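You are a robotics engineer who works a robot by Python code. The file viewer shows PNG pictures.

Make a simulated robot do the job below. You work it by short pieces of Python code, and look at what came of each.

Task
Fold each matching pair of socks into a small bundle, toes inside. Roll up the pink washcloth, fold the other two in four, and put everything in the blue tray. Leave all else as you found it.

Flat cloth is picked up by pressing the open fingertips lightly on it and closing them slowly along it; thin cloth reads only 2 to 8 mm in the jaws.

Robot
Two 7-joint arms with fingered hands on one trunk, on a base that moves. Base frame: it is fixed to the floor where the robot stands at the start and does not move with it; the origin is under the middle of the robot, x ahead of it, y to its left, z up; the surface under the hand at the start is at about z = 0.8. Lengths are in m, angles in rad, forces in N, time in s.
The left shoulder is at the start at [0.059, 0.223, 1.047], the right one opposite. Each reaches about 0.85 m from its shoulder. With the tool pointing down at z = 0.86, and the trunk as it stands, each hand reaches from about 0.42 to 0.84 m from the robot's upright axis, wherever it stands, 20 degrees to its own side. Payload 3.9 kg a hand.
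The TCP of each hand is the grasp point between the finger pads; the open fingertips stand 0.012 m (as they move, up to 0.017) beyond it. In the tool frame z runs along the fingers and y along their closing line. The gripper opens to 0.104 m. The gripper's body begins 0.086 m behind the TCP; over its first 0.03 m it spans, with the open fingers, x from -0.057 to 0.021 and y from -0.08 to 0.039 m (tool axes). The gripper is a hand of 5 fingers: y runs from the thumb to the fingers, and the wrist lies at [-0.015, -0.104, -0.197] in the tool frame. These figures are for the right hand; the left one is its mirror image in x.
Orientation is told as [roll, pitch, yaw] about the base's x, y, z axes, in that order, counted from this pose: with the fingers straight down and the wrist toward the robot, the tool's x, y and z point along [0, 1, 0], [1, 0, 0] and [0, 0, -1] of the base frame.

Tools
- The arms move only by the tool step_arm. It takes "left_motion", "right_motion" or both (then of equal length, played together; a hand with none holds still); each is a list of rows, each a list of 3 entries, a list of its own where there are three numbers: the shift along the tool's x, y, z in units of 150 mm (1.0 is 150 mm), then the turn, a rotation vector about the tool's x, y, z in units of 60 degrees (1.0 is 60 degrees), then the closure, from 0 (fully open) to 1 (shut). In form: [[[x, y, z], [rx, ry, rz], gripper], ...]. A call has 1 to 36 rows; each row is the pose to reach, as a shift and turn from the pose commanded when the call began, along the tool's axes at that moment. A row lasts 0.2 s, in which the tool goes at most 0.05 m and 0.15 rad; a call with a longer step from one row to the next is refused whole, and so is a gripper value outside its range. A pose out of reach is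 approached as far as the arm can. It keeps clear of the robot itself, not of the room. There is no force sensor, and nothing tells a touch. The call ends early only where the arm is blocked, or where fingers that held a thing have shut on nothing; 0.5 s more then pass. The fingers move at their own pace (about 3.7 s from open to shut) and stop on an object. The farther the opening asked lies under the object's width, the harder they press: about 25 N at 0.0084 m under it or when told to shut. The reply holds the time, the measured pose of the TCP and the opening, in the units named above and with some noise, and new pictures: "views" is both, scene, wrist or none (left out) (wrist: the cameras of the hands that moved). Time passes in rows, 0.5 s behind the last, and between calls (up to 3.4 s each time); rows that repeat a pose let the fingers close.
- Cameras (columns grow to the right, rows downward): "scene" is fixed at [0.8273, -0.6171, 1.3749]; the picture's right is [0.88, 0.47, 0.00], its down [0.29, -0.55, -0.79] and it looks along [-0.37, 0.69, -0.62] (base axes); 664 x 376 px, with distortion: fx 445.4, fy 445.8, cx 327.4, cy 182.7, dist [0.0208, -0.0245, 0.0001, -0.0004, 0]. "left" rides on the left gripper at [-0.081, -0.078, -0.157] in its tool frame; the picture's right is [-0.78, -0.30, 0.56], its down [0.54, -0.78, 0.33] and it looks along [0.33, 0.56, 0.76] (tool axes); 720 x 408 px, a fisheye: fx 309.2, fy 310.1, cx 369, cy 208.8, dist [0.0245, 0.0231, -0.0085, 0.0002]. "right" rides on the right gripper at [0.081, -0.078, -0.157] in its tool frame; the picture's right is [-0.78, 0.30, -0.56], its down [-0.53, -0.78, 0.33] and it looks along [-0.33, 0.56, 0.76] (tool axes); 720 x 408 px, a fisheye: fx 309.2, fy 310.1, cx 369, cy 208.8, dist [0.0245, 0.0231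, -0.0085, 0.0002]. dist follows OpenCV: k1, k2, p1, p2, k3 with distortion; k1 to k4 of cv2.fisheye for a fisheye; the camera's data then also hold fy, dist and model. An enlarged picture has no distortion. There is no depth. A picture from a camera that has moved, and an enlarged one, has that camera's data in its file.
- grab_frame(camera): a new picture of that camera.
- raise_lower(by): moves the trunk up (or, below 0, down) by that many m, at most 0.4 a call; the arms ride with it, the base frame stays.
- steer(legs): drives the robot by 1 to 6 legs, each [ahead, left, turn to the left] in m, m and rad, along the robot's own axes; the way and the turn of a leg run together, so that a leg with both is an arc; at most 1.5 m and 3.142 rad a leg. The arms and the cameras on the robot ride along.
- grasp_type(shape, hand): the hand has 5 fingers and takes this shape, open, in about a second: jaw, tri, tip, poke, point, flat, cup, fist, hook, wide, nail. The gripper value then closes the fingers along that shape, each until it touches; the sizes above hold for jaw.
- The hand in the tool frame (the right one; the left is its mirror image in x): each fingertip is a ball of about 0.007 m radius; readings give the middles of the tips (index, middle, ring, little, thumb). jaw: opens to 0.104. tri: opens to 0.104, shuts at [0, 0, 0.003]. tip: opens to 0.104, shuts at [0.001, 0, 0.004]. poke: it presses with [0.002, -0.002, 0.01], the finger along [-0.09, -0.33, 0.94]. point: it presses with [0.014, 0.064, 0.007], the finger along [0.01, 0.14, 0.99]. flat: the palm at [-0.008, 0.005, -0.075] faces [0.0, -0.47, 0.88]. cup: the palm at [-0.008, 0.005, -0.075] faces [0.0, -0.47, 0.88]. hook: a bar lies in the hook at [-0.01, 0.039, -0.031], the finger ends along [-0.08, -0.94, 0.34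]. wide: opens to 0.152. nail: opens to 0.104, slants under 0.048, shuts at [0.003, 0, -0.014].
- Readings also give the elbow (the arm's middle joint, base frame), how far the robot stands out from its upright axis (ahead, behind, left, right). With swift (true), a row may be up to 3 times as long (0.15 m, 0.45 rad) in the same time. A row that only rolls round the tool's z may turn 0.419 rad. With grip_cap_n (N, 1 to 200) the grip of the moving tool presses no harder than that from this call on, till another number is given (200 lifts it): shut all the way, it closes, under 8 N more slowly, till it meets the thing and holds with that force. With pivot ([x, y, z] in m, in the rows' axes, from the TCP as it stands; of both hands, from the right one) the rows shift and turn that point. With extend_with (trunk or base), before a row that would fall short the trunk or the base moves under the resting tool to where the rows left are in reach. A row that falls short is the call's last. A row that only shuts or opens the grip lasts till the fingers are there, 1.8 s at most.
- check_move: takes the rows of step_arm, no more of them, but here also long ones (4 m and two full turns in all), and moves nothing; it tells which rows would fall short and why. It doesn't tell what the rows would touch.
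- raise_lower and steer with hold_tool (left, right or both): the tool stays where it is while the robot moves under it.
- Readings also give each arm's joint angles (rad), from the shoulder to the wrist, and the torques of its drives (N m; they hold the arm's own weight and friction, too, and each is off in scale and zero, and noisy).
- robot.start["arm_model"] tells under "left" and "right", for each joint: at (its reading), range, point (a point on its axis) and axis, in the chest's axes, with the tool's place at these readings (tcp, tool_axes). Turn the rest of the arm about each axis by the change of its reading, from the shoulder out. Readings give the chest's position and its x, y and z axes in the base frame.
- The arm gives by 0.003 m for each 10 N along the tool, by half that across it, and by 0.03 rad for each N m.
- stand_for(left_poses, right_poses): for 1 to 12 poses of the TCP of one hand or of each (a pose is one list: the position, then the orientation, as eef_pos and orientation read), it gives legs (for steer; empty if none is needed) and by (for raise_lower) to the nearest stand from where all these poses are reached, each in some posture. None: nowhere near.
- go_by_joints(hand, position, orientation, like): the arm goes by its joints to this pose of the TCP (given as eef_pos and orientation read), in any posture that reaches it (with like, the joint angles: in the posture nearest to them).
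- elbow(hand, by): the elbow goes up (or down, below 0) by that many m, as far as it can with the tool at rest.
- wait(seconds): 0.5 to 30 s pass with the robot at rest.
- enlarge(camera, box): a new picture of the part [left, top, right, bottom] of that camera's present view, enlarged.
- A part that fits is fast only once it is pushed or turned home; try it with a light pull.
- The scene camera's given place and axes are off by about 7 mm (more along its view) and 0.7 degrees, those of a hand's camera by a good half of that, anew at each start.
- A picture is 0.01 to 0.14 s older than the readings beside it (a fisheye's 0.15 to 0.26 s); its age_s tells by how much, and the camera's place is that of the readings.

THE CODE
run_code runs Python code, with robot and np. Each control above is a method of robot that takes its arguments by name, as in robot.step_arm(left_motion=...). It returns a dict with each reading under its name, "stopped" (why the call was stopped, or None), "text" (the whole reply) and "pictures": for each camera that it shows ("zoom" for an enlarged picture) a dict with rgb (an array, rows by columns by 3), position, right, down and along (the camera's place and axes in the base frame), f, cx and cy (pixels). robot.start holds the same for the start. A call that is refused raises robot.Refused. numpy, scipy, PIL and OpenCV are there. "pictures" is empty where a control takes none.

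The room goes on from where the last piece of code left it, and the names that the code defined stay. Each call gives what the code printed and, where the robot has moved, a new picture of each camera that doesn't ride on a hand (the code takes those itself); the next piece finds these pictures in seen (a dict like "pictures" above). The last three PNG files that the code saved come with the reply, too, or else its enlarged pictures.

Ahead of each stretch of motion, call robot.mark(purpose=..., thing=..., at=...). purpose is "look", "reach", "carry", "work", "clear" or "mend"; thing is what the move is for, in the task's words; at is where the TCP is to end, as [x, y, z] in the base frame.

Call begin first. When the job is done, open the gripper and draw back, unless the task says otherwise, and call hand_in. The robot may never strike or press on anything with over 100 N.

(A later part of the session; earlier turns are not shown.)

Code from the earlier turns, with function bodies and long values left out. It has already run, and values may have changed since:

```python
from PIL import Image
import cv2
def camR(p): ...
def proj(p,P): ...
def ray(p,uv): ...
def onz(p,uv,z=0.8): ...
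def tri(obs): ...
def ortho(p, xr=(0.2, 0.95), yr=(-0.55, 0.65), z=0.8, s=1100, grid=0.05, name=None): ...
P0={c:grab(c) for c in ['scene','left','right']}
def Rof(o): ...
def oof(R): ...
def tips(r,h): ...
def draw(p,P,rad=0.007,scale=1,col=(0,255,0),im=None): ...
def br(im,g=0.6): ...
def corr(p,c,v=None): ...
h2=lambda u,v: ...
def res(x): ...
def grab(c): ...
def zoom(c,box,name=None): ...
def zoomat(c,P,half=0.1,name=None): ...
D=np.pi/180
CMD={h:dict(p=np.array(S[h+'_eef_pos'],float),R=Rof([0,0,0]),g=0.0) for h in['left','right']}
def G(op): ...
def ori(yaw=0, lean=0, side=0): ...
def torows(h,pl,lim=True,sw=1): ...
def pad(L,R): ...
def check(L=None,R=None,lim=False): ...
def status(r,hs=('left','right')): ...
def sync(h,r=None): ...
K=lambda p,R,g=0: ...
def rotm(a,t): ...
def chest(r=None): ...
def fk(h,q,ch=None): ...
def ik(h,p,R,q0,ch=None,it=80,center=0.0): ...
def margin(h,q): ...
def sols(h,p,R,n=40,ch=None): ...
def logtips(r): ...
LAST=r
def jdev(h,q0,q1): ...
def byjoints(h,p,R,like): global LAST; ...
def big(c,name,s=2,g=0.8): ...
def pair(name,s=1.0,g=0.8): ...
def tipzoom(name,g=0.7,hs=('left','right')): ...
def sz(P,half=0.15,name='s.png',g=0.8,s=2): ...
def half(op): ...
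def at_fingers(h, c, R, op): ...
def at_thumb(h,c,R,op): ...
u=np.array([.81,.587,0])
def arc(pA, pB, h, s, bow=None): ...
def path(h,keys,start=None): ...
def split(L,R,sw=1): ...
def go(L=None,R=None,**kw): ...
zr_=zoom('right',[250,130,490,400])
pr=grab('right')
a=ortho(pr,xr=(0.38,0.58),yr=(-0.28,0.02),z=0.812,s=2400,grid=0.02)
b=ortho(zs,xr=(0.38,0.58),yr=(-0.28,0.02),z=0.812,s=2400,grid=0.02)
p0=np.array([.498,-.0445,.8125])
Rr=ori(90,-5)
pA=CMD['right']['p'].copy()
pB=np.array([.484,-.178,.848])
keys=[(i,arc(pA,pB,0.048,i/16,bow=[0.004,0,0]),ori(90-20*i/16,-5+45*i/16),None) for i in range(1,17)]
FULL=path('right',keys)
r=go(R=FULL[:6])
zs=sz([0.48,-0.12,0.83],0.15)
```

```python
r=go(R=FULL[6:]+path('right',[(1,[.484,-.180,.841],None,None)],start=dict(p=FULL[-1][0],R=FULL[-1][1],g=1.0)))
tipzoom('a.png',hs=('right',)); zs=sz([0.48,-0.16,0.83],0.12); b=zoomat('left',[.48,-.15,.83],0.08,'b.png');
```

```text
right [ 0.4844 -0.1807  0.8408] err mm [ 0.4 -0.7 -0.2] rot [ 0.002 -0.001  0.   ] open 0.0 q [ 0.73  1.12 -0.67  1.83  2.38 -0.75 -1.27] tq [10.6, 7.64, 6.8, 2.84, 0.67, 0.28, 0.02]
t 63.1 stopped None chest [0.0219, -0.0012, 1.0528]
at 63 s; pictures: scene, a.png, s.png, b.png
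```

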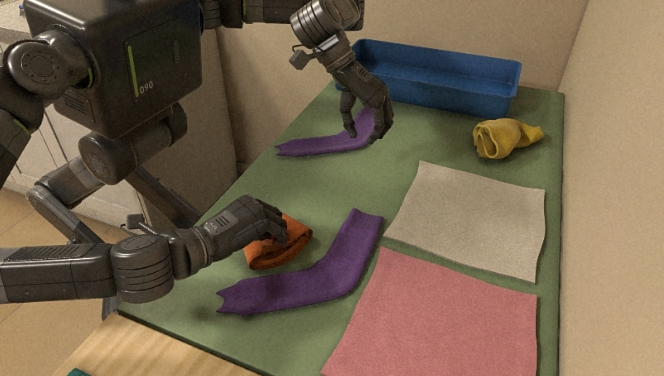

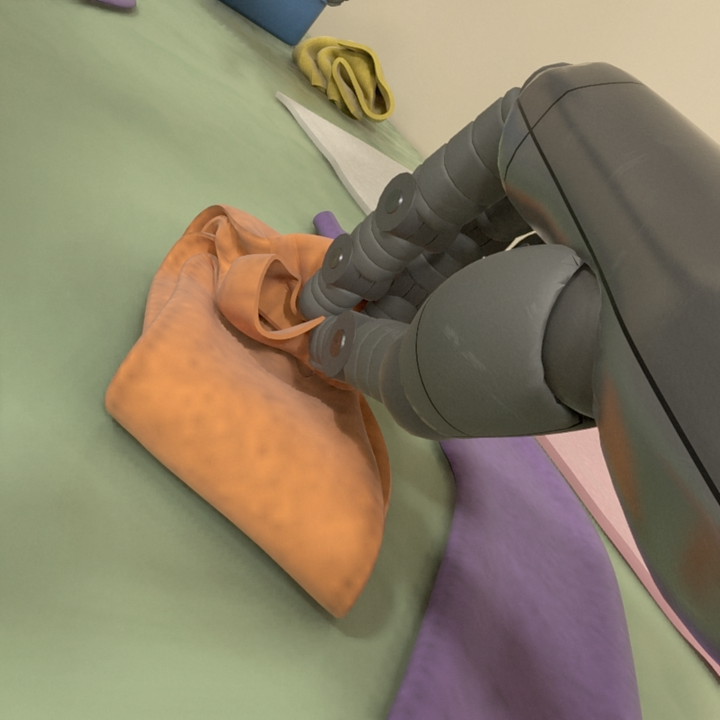

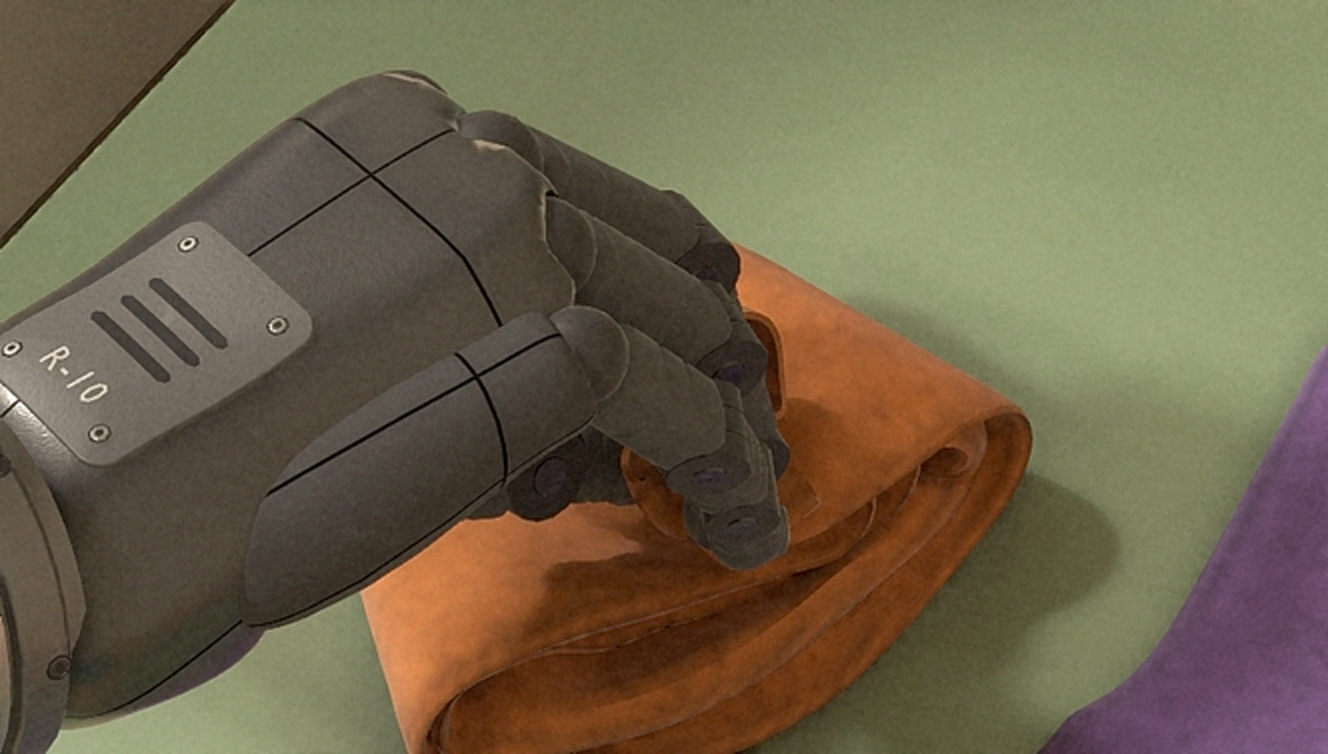

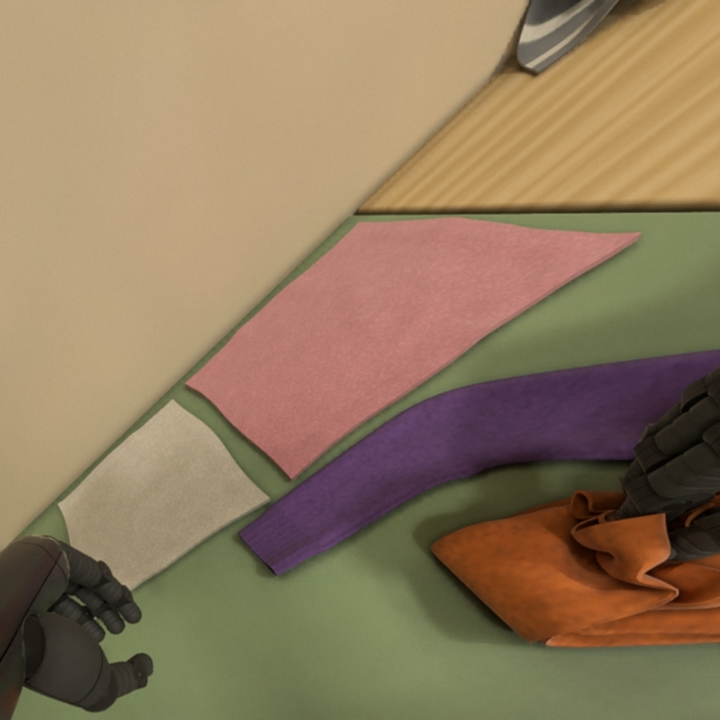

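```python
robot.mark(purpose='clear',thing='orange socks',at=[.46,-.21,.89])
d=np.array([-.342,-.94,0]); c0=np.array([.486,-.175,.842])
R1=ori(70,5); R2=ori(70,-8)
r=go(R=path('right',[(5,at_fingers('right',c0,R1,0.024),R1,G(0.024)),(7,at_fingers('right',c0+0.012*d-[0,0,.004],R2,0.03),R2,G(0.03)),(11,at_fingers('right',c0+0.04*d-[0,0,.006],R2,0.04),None,G(0.04)),(15,[.462,-.225,.895],ori(62,0),G(0.06))]))
tipzoom('a.png',hs=('right',)); zs=sz([0.48,-0.16,0.83],0.12); b=zoomat('left',[.48,-.15,.83],0.08,'b.png');
```

```text
right [ 0.4622 -0.2249  0.8947] err mm [ 0.2  0.1 -0.3] rot [0.005 0.002 0.005] open 0.0573 q [ 1.4   1.14 -1.    1.97  1.73 -1.24 -0.31] tq [11.08, 3.4, 7.1, 0.31, 0.3, 0.75, -0.07]
t 66.9 stopped None chest [0.0219, -0.001, 1.0534]
at 67 s; pictures: scene, a.png, s.png, b.png
```

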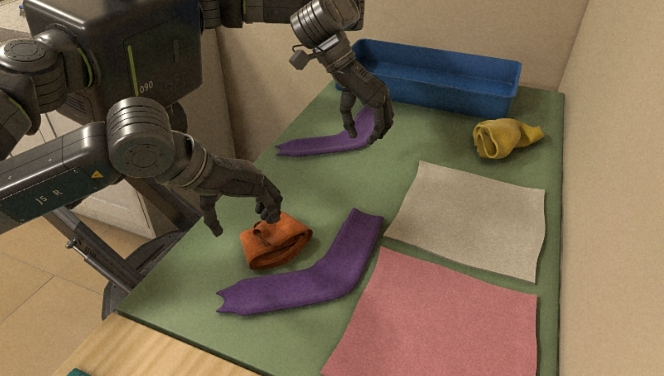

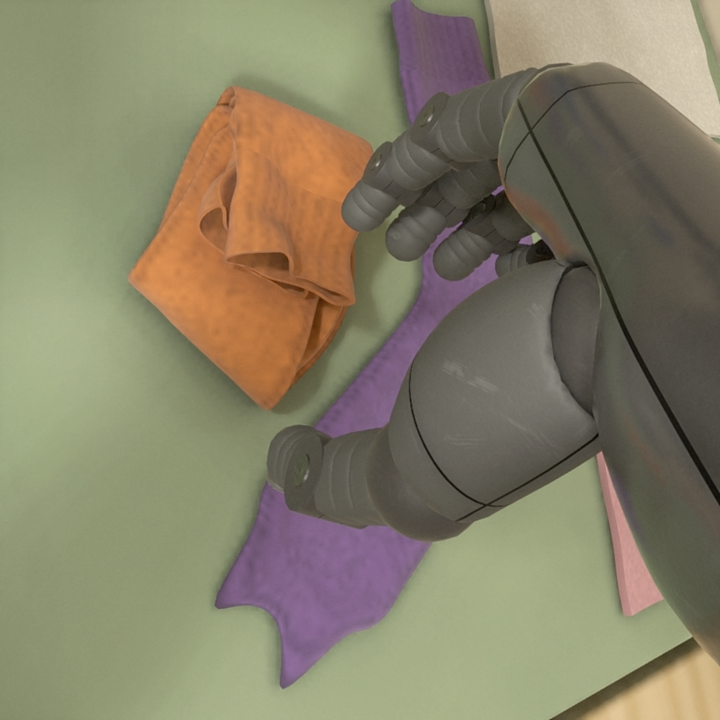

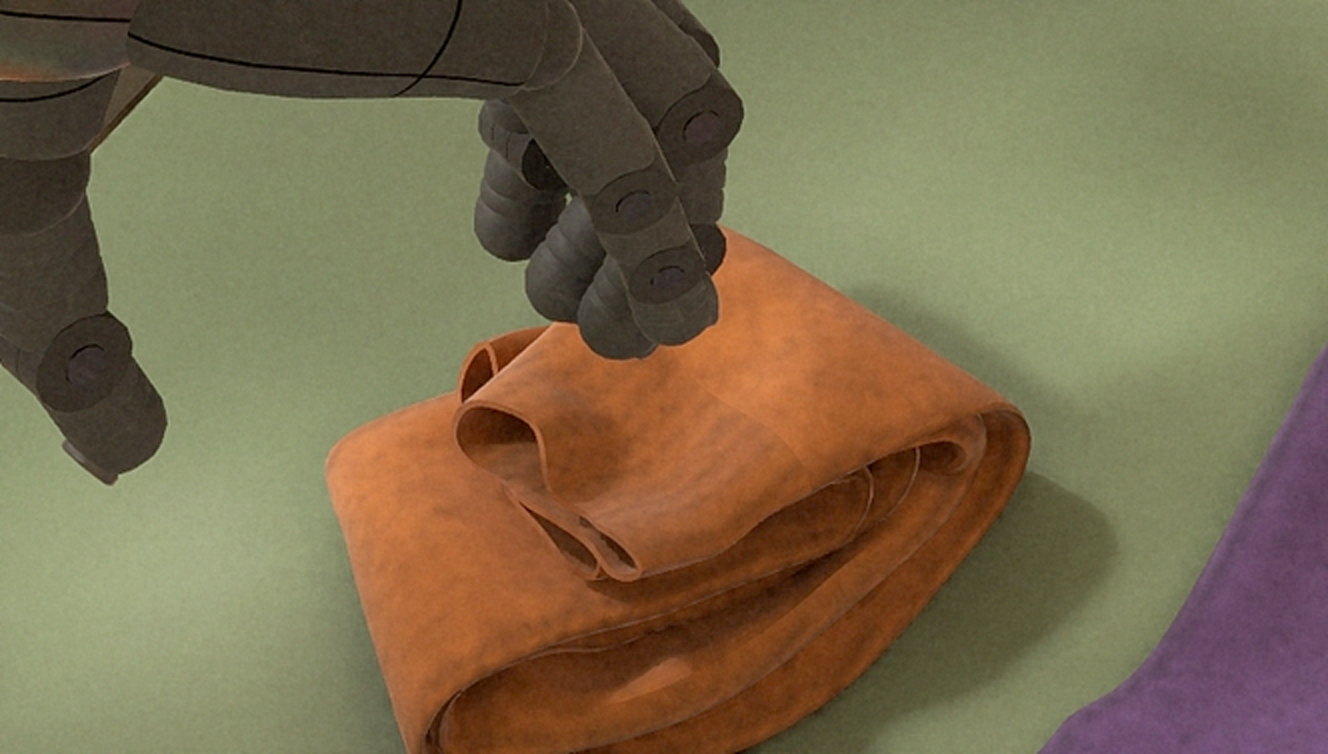

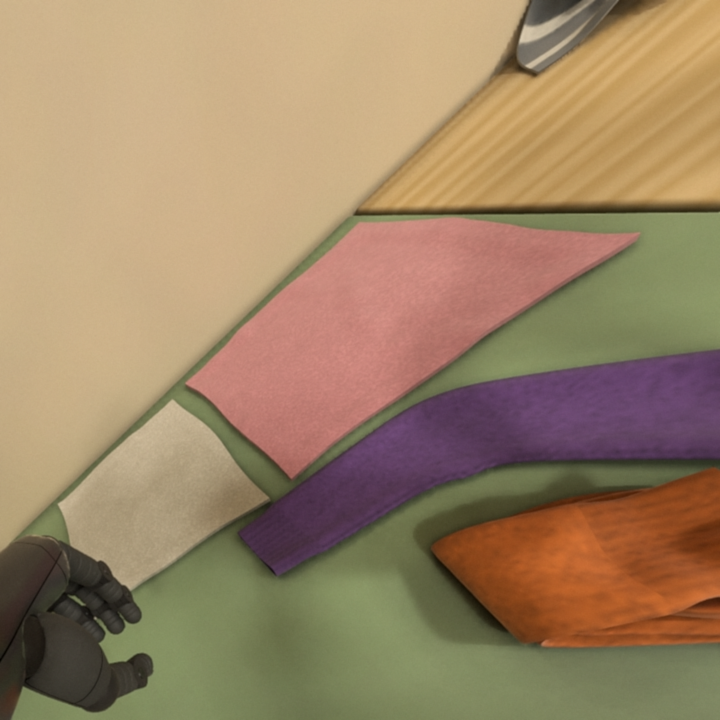

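```python
zt=zoom('scene',[300,10,590,175]); Image.fromarray(cv2.resize(br(zt['rgb'],0.7),None,fx=2,fy=2,interpolation=cv2.INTER_CUBIC)).save('a.png')
zw=zoom('scene',[0,0,400,330]); Image.fromarray(cv2.resize(br(zw['rgb'],0.6),None,fx=2,fy=2,interpolation=cv2.INTER_CUBIC)).save('b.png')
ps=grab('scene')
for n,uv,z in [('mat far-left corner',(564,92),0.8),('mat near-left',(334,80),0.8),('mat edge',(520,86),0.8),('far edge',(558,376),0.8)]:
    print(n,onz(ps,uv,z).round(3))
```

```text
mat far-left corner [[0.878 0.67  0.8  ]]
mat near-left [[0.284 0.453 0.8  ]]
mat edge [[0.765 0.654 0.8  ]]
far edge [[ 0.948 -0.202  0.8  ]]
at 67 s; pictures: a.png, b.png
```

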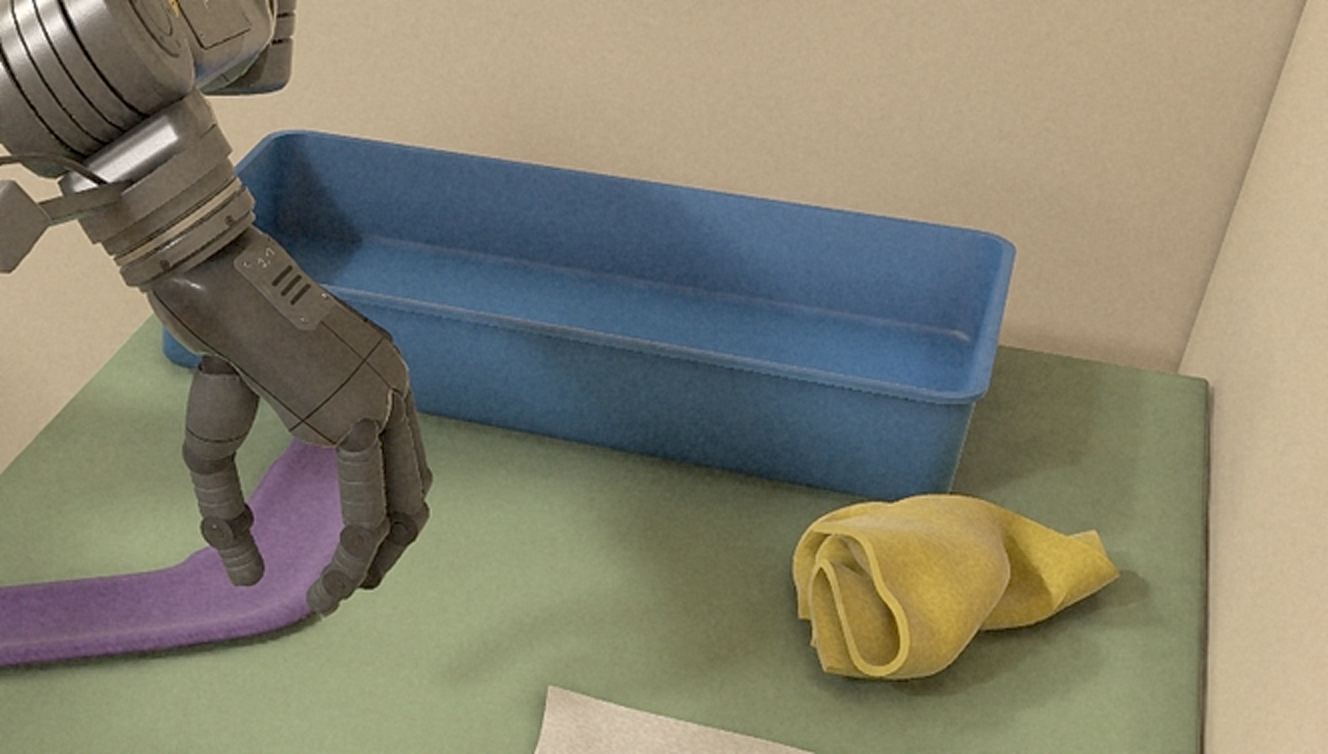

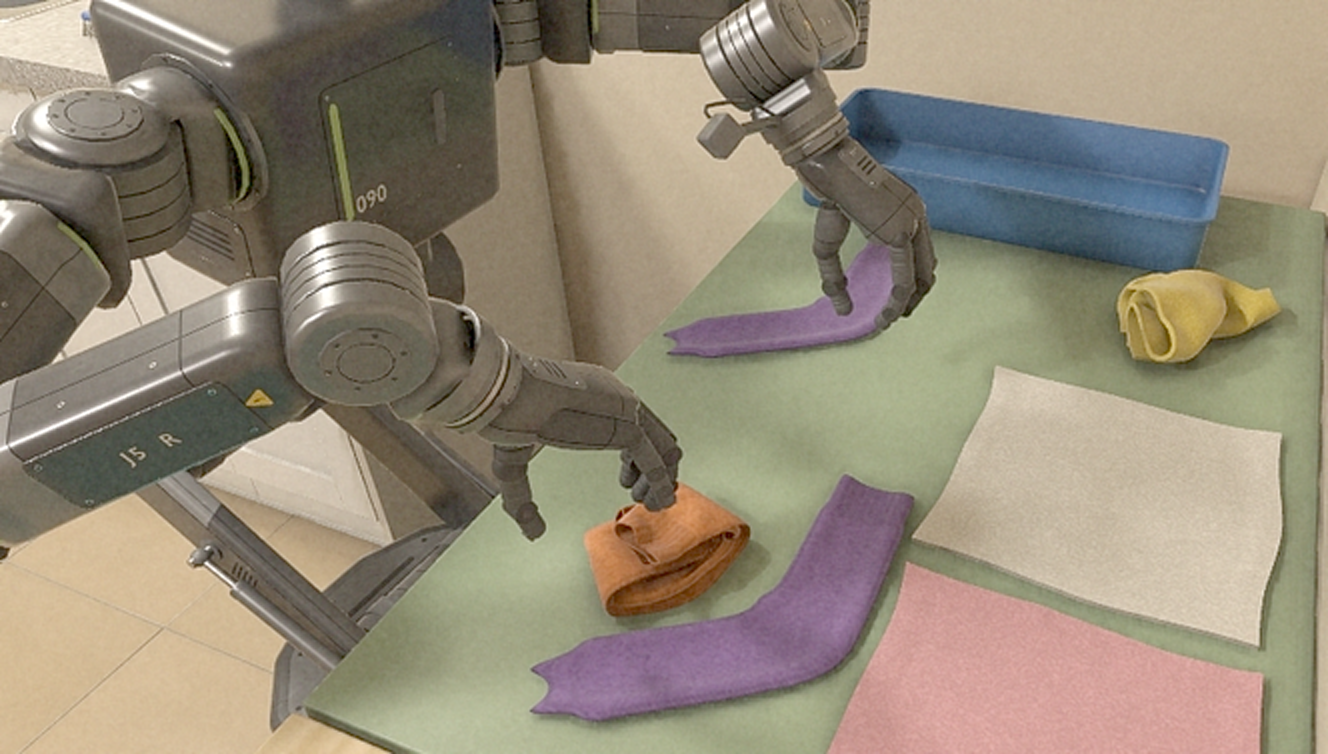

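```python
def bearing(p,uvs):
    d=ray(p,uvs); return p['position'][:2],(d[:,:2]/np.linalg.norm(d[:,:2],axis=1,keepdims=True))
o1,d1=bearing(zt,[h2(1305,0),h2(1181,372)]); o2,d2=bearing(corr(P0['left'],'left'),[h2(25,501),h2(125,537)]); print(d1,d2)
t=np.linalg.solve(np.c_[d1.mean(0),-d2.mean(0)],o2-o1); print('room corner',o1+t[0]*d1.mean(0))
print('cabinet foot',onz(zw,[h2(390,555),h2(210,478)],0.0).round(2), onz(zw,[h2(390,540)],0.1).round(2))
print('tray bottom near edge',onz(zt,[h2(170,364),h2(420,414),h2(870,494),h2(945,497)],0.802).round(3))
for z in [0.86,0.87,0.88,0.89]:
    print(z,onz(zt,[h2(340,291),h2(960,402),h2(990,385),h2(1016,247),h2(995,231),h2(295,130),h2(270,135)],z)[:,:2].round(3).tolist())
print('inner floor far edge',onz(zt,[h2(370,240),h2(960,338)],0.806).round(3))
```

```text
[[0.03107445 0.99951707]
 [0.03292628 0.99945778]] [[0.42926571 0.90317825]
 [0.42556394 0.90492836]]
room corner [0.86765546 0.84856364]
cabinet foot [[-0.44  0.22  0.  ]
 [-0.92  0.21  0.  ]] [[-0.38  0.18  0.1 ]]
tray bottom near edge [[0.32  0.398 0.802]
 [0.477 0.407 0.802]
 [0.728 0.433 0.802]
 [0.765 0.448 0.802]]
0.86 [[0.417, 0.421], [0.76, 0.444], [0.77, 0.47], [0.754, 0.661], [0.739, 0.679], [0.292, 0.64], [0.281, 0.624]]
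0.87 [[0.425, 0.401], [0.761, 0.423], [0.771, 0.449], [0.755, 0.636], [0.741, 0.654], [0.303, 0.616], [0.291, 0.6]]
0.88 [[0.433, 0.381], [0.762, 0.402], [0.772, 0.428], [0.757, 0.611], [0.742, 0.629], [0.313, 0.591], [0.302, 0.576]]
0.89 [[0.441, 0.361], [0.763, 0.381], [0.773, 0.407], [0.758, 0.586], [0.744, 0.603], [0.323, 0.567], [0.313, 0.552]]
inner floor far edge [[0.362 0.613 0.806]
 [0.738 0.641 0.806]]
at 67 s; pictures: none, as the robot has not moved
```

```python
zs=zoom('scene',[190,190,400,330]); ortho(zs,xr=(0.43,0.68),yr=(-0.37,0.0),z=0.804,s=3000,grid=0.02,name='a.png')
check(L=[K([.59,-.03,.87],ori(-70)),K([.599,-.055,.8125],ori(-86,5)),K([.59,-.055,.92],ori(-86,0)),K([.5,.33,.91],ori(-86,0)),K([.458,.328,.82],ori(-86,0))],
      R=[K([.49,-.29,.87],ori(40)),K([.502,-.296,.8125],ori(36,5)),K([.49,-.296,.92],ori(36)),K([.40,.087,.91],ori(36)),K([.361,.087,.82],ori(36))]);
```

```text
every row is in reach
left fingertips at the last pose, as now bent (base frame): [[0.452, 0.31, 0.817], [0.469, 0.311, 0.817], [0.485, 0.312, 0.821], [0.5, 0.311, 0.834], [0.456, 0.347, 0.819]]
right fingertips at the last pose, as now bent (base frame): [[0.387, 0.114, 0.816], [0.397, 0.1, 0.816], [0.408, 0.087, 0.82], [0.418, 0.077, 0.832], [0.33, 0.065, 0.817]]
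at 67 s; pictures: scene, a.png
```

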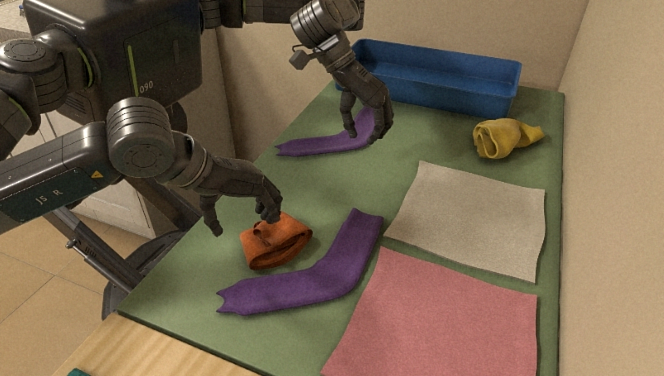

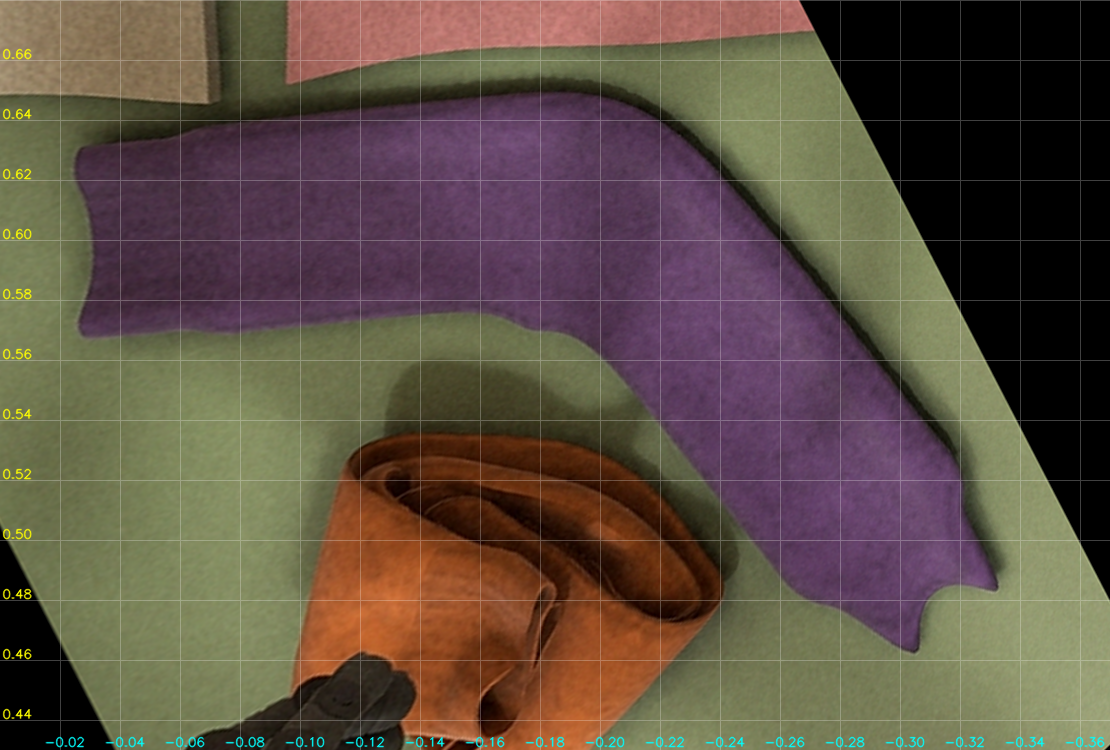

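```python
pL=np.array([.6,-.0555,.8105]); RL=ori(-86,2); pR=np.array([.4995,-.2955,.8115]); RR=ori(36,2)
v=np.array([np.cos(-86*D),np.sin(-86*D),0])
robot.mark(purpose='reach',thing='purple sock',at=list(pR))
r=go(L=path('left',[(11,pL+[0,.003,.03],RL,G(0.022)),(14,pL,None,None),(15,None,None,None),(22,pL+0.009*v,None,0.99),(24,None,None,1.0)]),
     R=path('right',[(5,[.485,-.28,.885],ori(48,1),G(0.04)),(11,pR+[0,0,.03],RR,G(0.022)),(14,pR,None,None),(15,None,None,None),(22,pR+0.009*u,None,0.99),(24,None,None,1.0)]),grip_cap_n=12)
print(tips(r,'left').round(4),tips(r,'right').round(4))
tipzoom('a.png'); zs=sz([0.55,-0.18,0.82],0.2);
```

```text
left [ 0.5992 -0.0644  0.8129] err mm [-1.4  0.1  2.4] rot [ 0.004  0.    -0.   ] open 0.0062 q [ 1.51  0.14 -1.22  0.99  1.66 -1.19 -0.78] tq [16.07, 0.35, 5.11, 2.0, 0.4, 0.52, 0.02]
right [ 0.5067 -0.2911  0.8123] err mm [-0.1 -0.9  0.8] rot [ 0.003 -0.001  0.002] open 0.0046 q [ 1.24  1.26 -1.1   1.92  1.43 -0.93 -0.  ] tq [9.54, 3.95, 6.07, 1.14, 0.16, 0.34, -0.1]
t 72.8 stopped None chest [0.0219, -0.0017, 1.0526]
[[ 0.5942 -0.0749  0.8103]
 [ 0.6108 -0.0704  0.8106]
 [ 0.627  -0.0672  0.8123]
 [ 0.6428 -0.069   0.827 ]
 [ 0.5983 -0.06    0.8123]] [[ 0.5091 -0.2815  0.8097]
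 [ 0.5198 -0.2953  0.8097]
 [ 0.527  -0.3111  0.8117]
 [ 0.5375 -0.3219  0.8243]
 [ 0.5064 -0.2913  0.8126]]
at 73 s; pictures: scene, a.png, s.png
```

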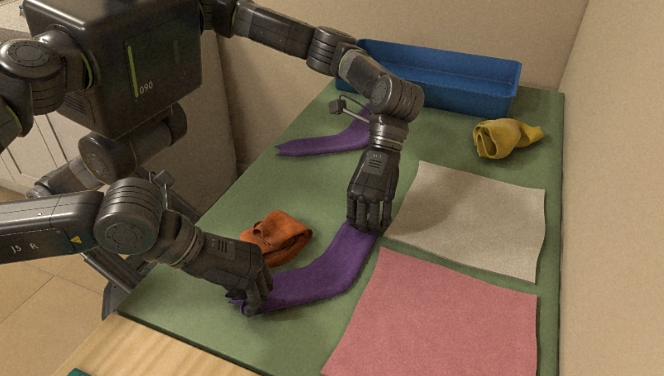

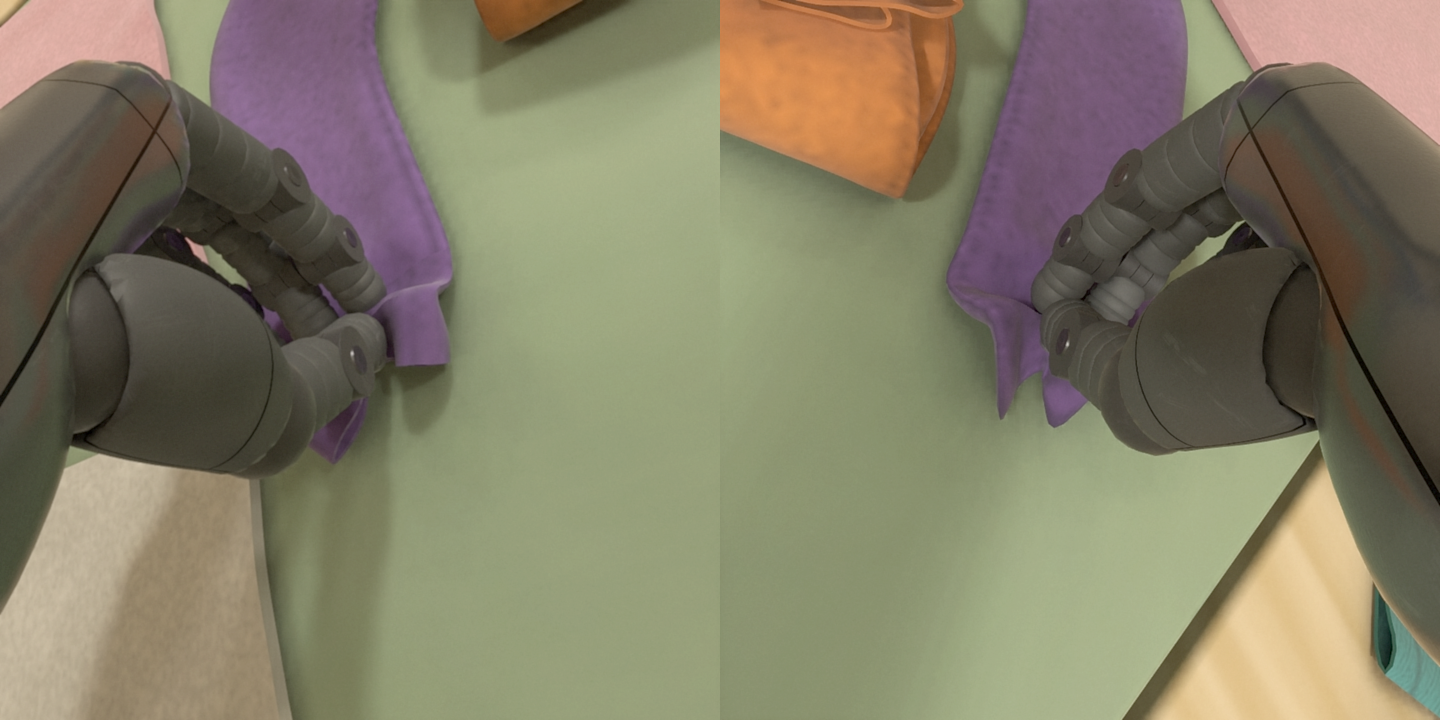

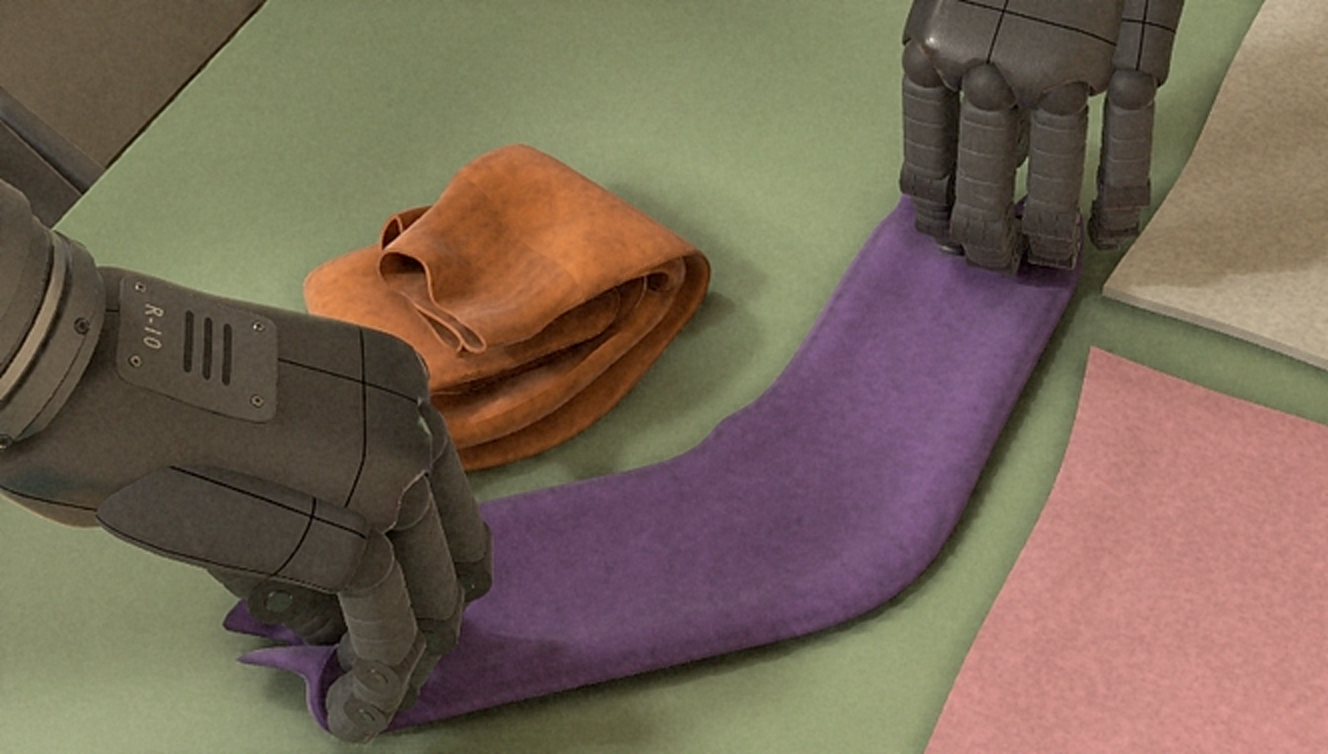

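```python
dL=np.array([.4596,.3205,.817]); dR=np.array([.366,.090,.817]); n=np.array([.926,-.378,0])
sL=CMD['left']['p'].copy(); sR=CMD['right']['p'].copy()
up=lambda z:np.array([0,0,z])
robot.mark(purpose='carry',thing='purple sock',at=list(dR))
r=go(L=path('left',[(6,sL+0.015*n+up(.125),ori(-86,0),None),(13,(sL+dL)/2+0.035*n+up(.135),None,None),(20,dL+0.045*n+up(.095),None,None)]),
     R=path('right',[(6,sR+0.015*n+up(.125),ori(36,0),None),(13,(sR+dR)/2+0.035*n+up(.135),None,None),(20,dR+0.045*n+up(.095),None,None)]))
pl,pr=pair('a.png'); zs=sz([0.46,0.2,0.84],0.2);
```

```text
left [ 0.6123 -0.0702  0.9256] err mm [ 111.  -373.7   13.6] rot [-0.009  0.001 -0.002] open 0.0065 q [ 1.72  0.05 -1.18  0.83  1.73 -1.36 -0.75] tq [17.72, 0.82, 5.07, 2.08, 0.53, 0.63, 0.09]
right [ 0.5196 -0.2962  0.925 ] err mm [ 111.9 -369.2   13. ] rot [ 0.006 -0.002  0.002] open 0.0 q [ 1.47  1.17 -0.98  1.83  1.56 -1.28 -0.  ] tq [12.31, 2.22, 7.57, 0.37, 0.13, 0.66, -0.08]
t 74.4 stopped stopped in row 6 (right hand): the held thing left the tool; the commanded pose is now the measured one chest [0.0228, -0.002, 1.0527]
!!! clock: 74.4
left_eef_pos: [0.6123, -0.0702, 0.9256]
left_orientation: [-0.002, -0.009, -1.503]
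left_opening: 0.0065
left_shape: jaw
left_fingertips: [[-0.0052, 0.0094, 0.0033], [0.0112, 0.0067, 0.0025], [0.0275, 0.0047, 0.0007], [0.0432, 0.0081, -0.0139], [-0.0006, -0.0045, 0.0005]]
left_joint angles: [1.724, 0.051, -1.176, 0.831, 1.731, -1.358, -0.752]
left_joint torques: [17.72, 0.82, 5.07, 2.08, 0.53, 0.63, 0.09]
left_elbow: [0.388, 0.221, 1.048]
right_eef_pos: [0.5196, -0.2962, 0.925]
right_orientation: [0.004, -0.005, 0.63]
right_opening: 0.0
right_shape: jaw
right_fingertips: [[0.0055, 0.0047, 0.0053], [-0.0112, 0.0041, 0.0035], [-0.0281, 0.0028, -0.0001], [-0.0429, 0.0063, -0.0118], [-0.0008, -0.0041, 0.0034]]
right_joint angles: [1.471, 1.173, -0.977, 1.833, 1.559, -1.276, -0.005]
right_joint torques: [12.31, 2.22, 7.57, 0.37, 0.13, 0.66, -0.08]
right_elbow: [0.199, -0.519, 1.019]
left joints allow a turn about the tool's z of: [0.349, -2.443]
right joints allow a turn about the tool's z of: [3.142, -2.793]
trunk travel left (down, up): [-0.171, 0.22]
robot x, y, heading: [0.0019, 0.0054, 0.003]
stands out: [0.68, 0.42, 0.3, 0.6]
chest position: [0.0228, -0.002, 1.0527]
chest axes: [[0.9846, 0.0003, -0.1749], [0.0, 1.0, 0.0019], [0.1749, -0.0018, 0.9846]]
stopped in row 6 (right hand): the held thing left the tool; the commanded pose is now the measured one
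at 74 s; pictures: scene, a.png, s.png
```

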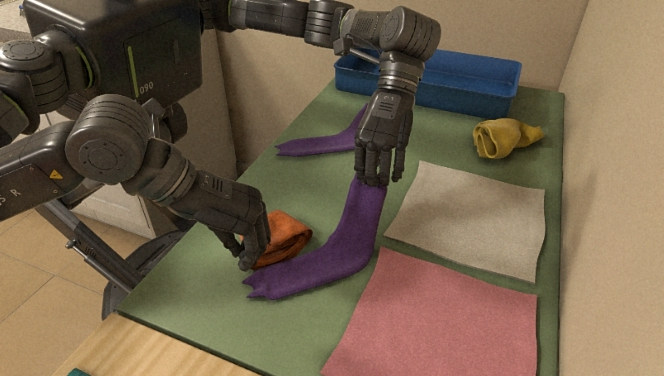

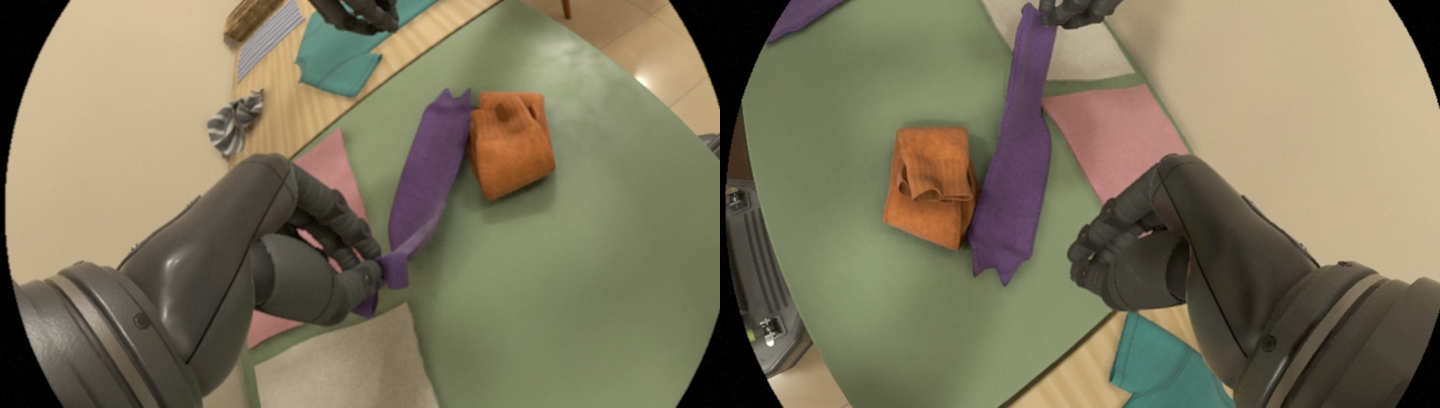

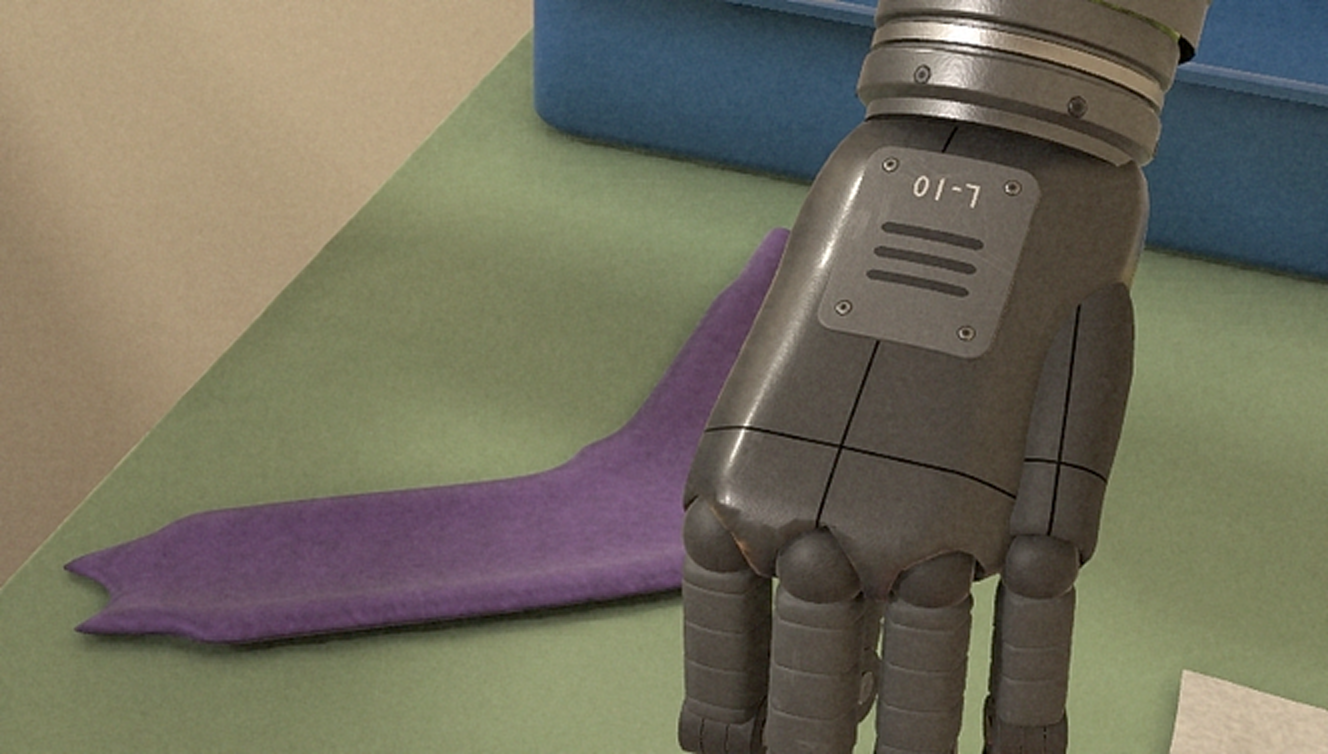

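```python
def resync(r):
    for h in['left','right']: sync(h,r)
resync(LAST)
zs=zoom('scene',[190,190,400,330]); zr_=zoom('right',[180,120,420,360])
a=ortho(zs,xr=(0.43,0.66),yr=(-0.34,-0.10),z=0.804,s=3000,grid=0.02); b=ortho(zr_,xr=(0.43,0.66),yr=(-0.34,-0.10),z=0.804,s=3000,grid=0.02)
Image.fromarray(br(np.hstack([a,b]),0.7)).save('a.png')
```

```text
at 74 s; pictures: a.png
```

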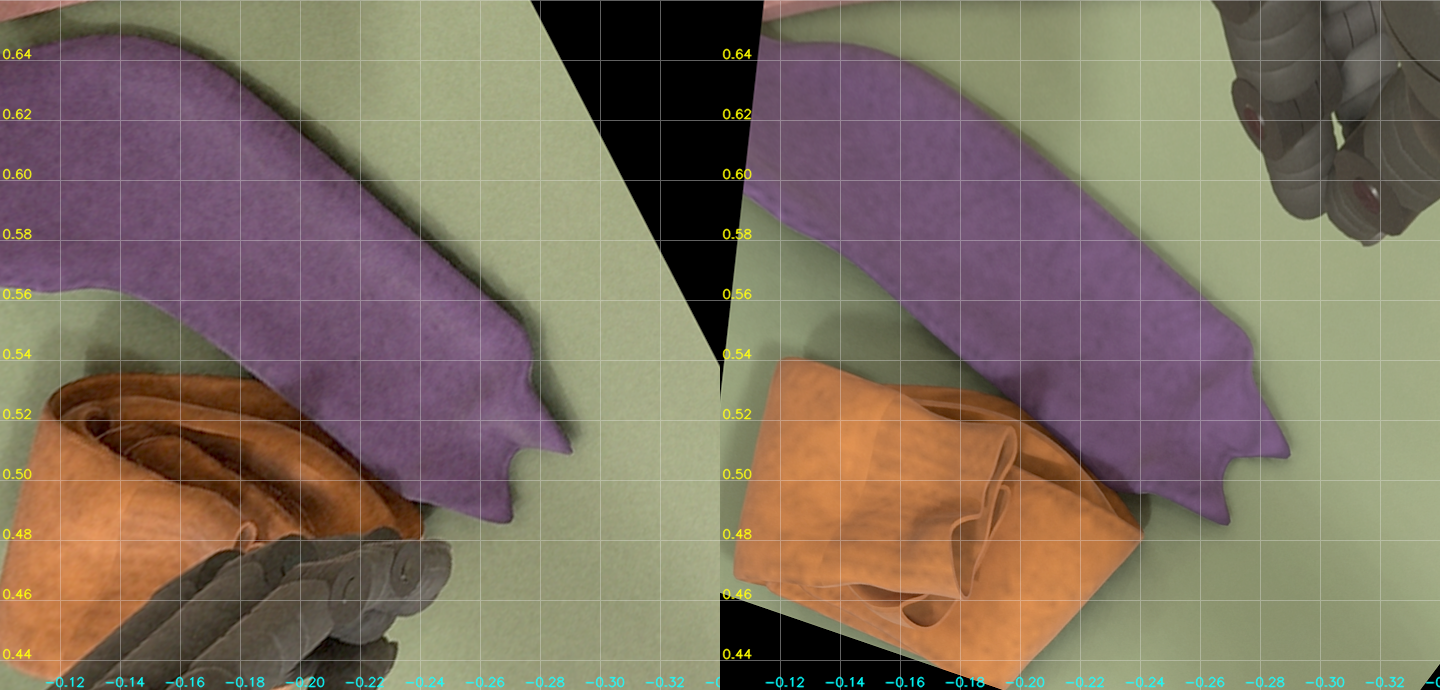

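```python
u2=np.array([.643,.766,0]); pR=np.array([.5276,-.2466,.8112]); RR=ori(50,2)
robot.mark(purpose='mend',thing='purple sock',at=list(pR))
r=go(R=path('right',[(7,pR+up(.04),RR,G(0.035)),(11,pR,None,None),(12,None,None,None),(21,pR+0.014*u2,None,0.99),(23,None,None,1.0)]),grip_cap_n=10)
print(tips(r,'right').round(4))
tipzoom('a.png');
```

```text
right [ 0.5364 -0.2355  0.8121] err mm [-0.2  0.4  0.9] rot [ 0.004 -0.003  0.001] open 0.0092 q [ 1.25  1.04 -1.04  1.78  1.51 -1.04 -0.26] tq [12.21, 3.69, 6.68, 1.96, 0.24, 0.54, -0.04]
t 79.9 stopped None chest [0.0226, -0.0017, 1.0527]
[[ 0.538  -0.2239  0.8096]
 [ 0.5519 -0.2346  0.81  ]
 [ 0.563  -0.2478  0.8126]
 [ 0.5751 -0.2553  0.8247]
 [ 0.5335 -0.2366  0.811 ]]
at 80 s; pictures: scene, a.png
```

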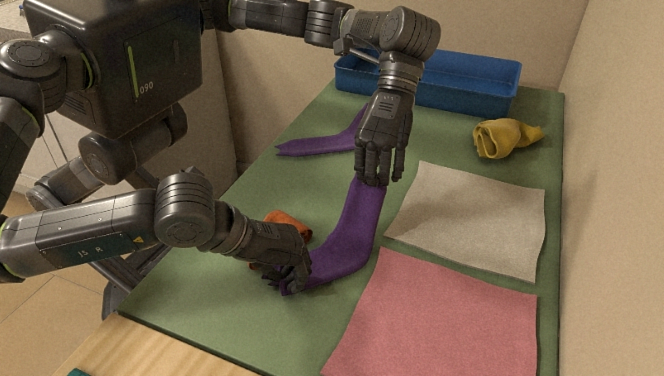

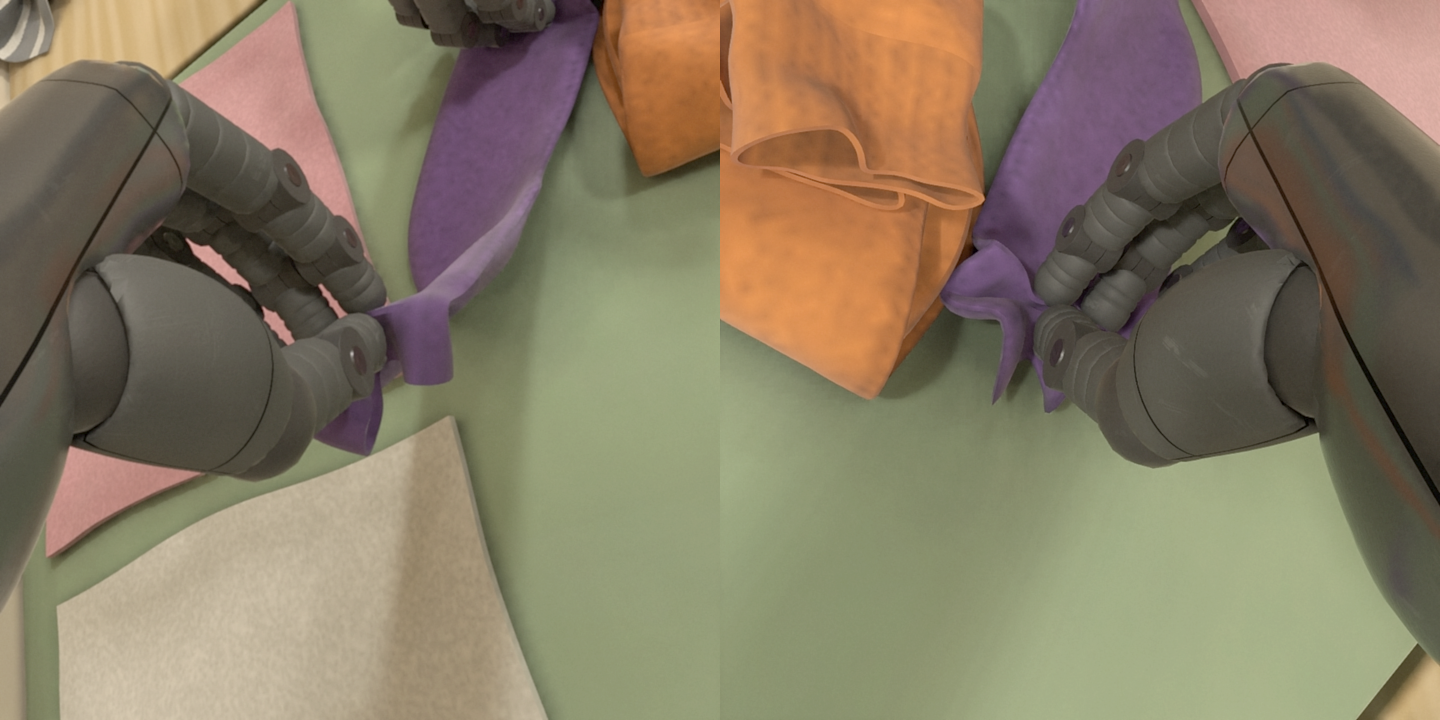

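```python
dR=np.array([.376,.097,.817])
sL=CMD['left']['p'].copy(); sR=CMD['right']['p'].copy()
robot.mark(purpose='carry',thing='purple sock',at=list(dR))
r=go(L=path('left',[(7,[.615,-.035,.935],ori(-86,0),None),(14,[.58,.14,.94],None,None),(21,dL+0.045*n+up(.10),None,None)]),
     R=path('right',[(2,sR+up(.025),None,None),(7,[.545,-.245,.93],ori(42,0),None),(14,[.498,-.075,.94],ori(36),None),(21,dR+0.045*n+up(.10),None,None)]))
if r['stopped']: resync(r)
pl,pr=pair('a.png'); zs=sz([0.46,0.2,0.84],0.2);
```

```text
left [0.5008 0.3047 0.9167] err mm [-0.5  1.2 -0.3] rot [-0.002  0.002 -0.   ] open 0.0065 q [ 1.5   1.04 -0.99  1.5   1.98 -1.6  -1.  ] tq [10.81, 3.71, 6.81, 0.76, 0.61, 0.47, 0.01]
right [0.4168 0.0809 0.9172] err mm [-0.9  0.9  0.2] rot [-0.002  0.003  0.002] open 0.0068 q [ 1.66  0.23 -1.26  2.02  1.04 -1.57  1.06] tq [14.44, 0.16, 7.02, 0.35, -0.6, 0.33, -0.03]
t 85.4 stopped None chest [0.0222, 0.0018, 1.0529]
at 86 s; pictures: scene, a.png, s.png
```

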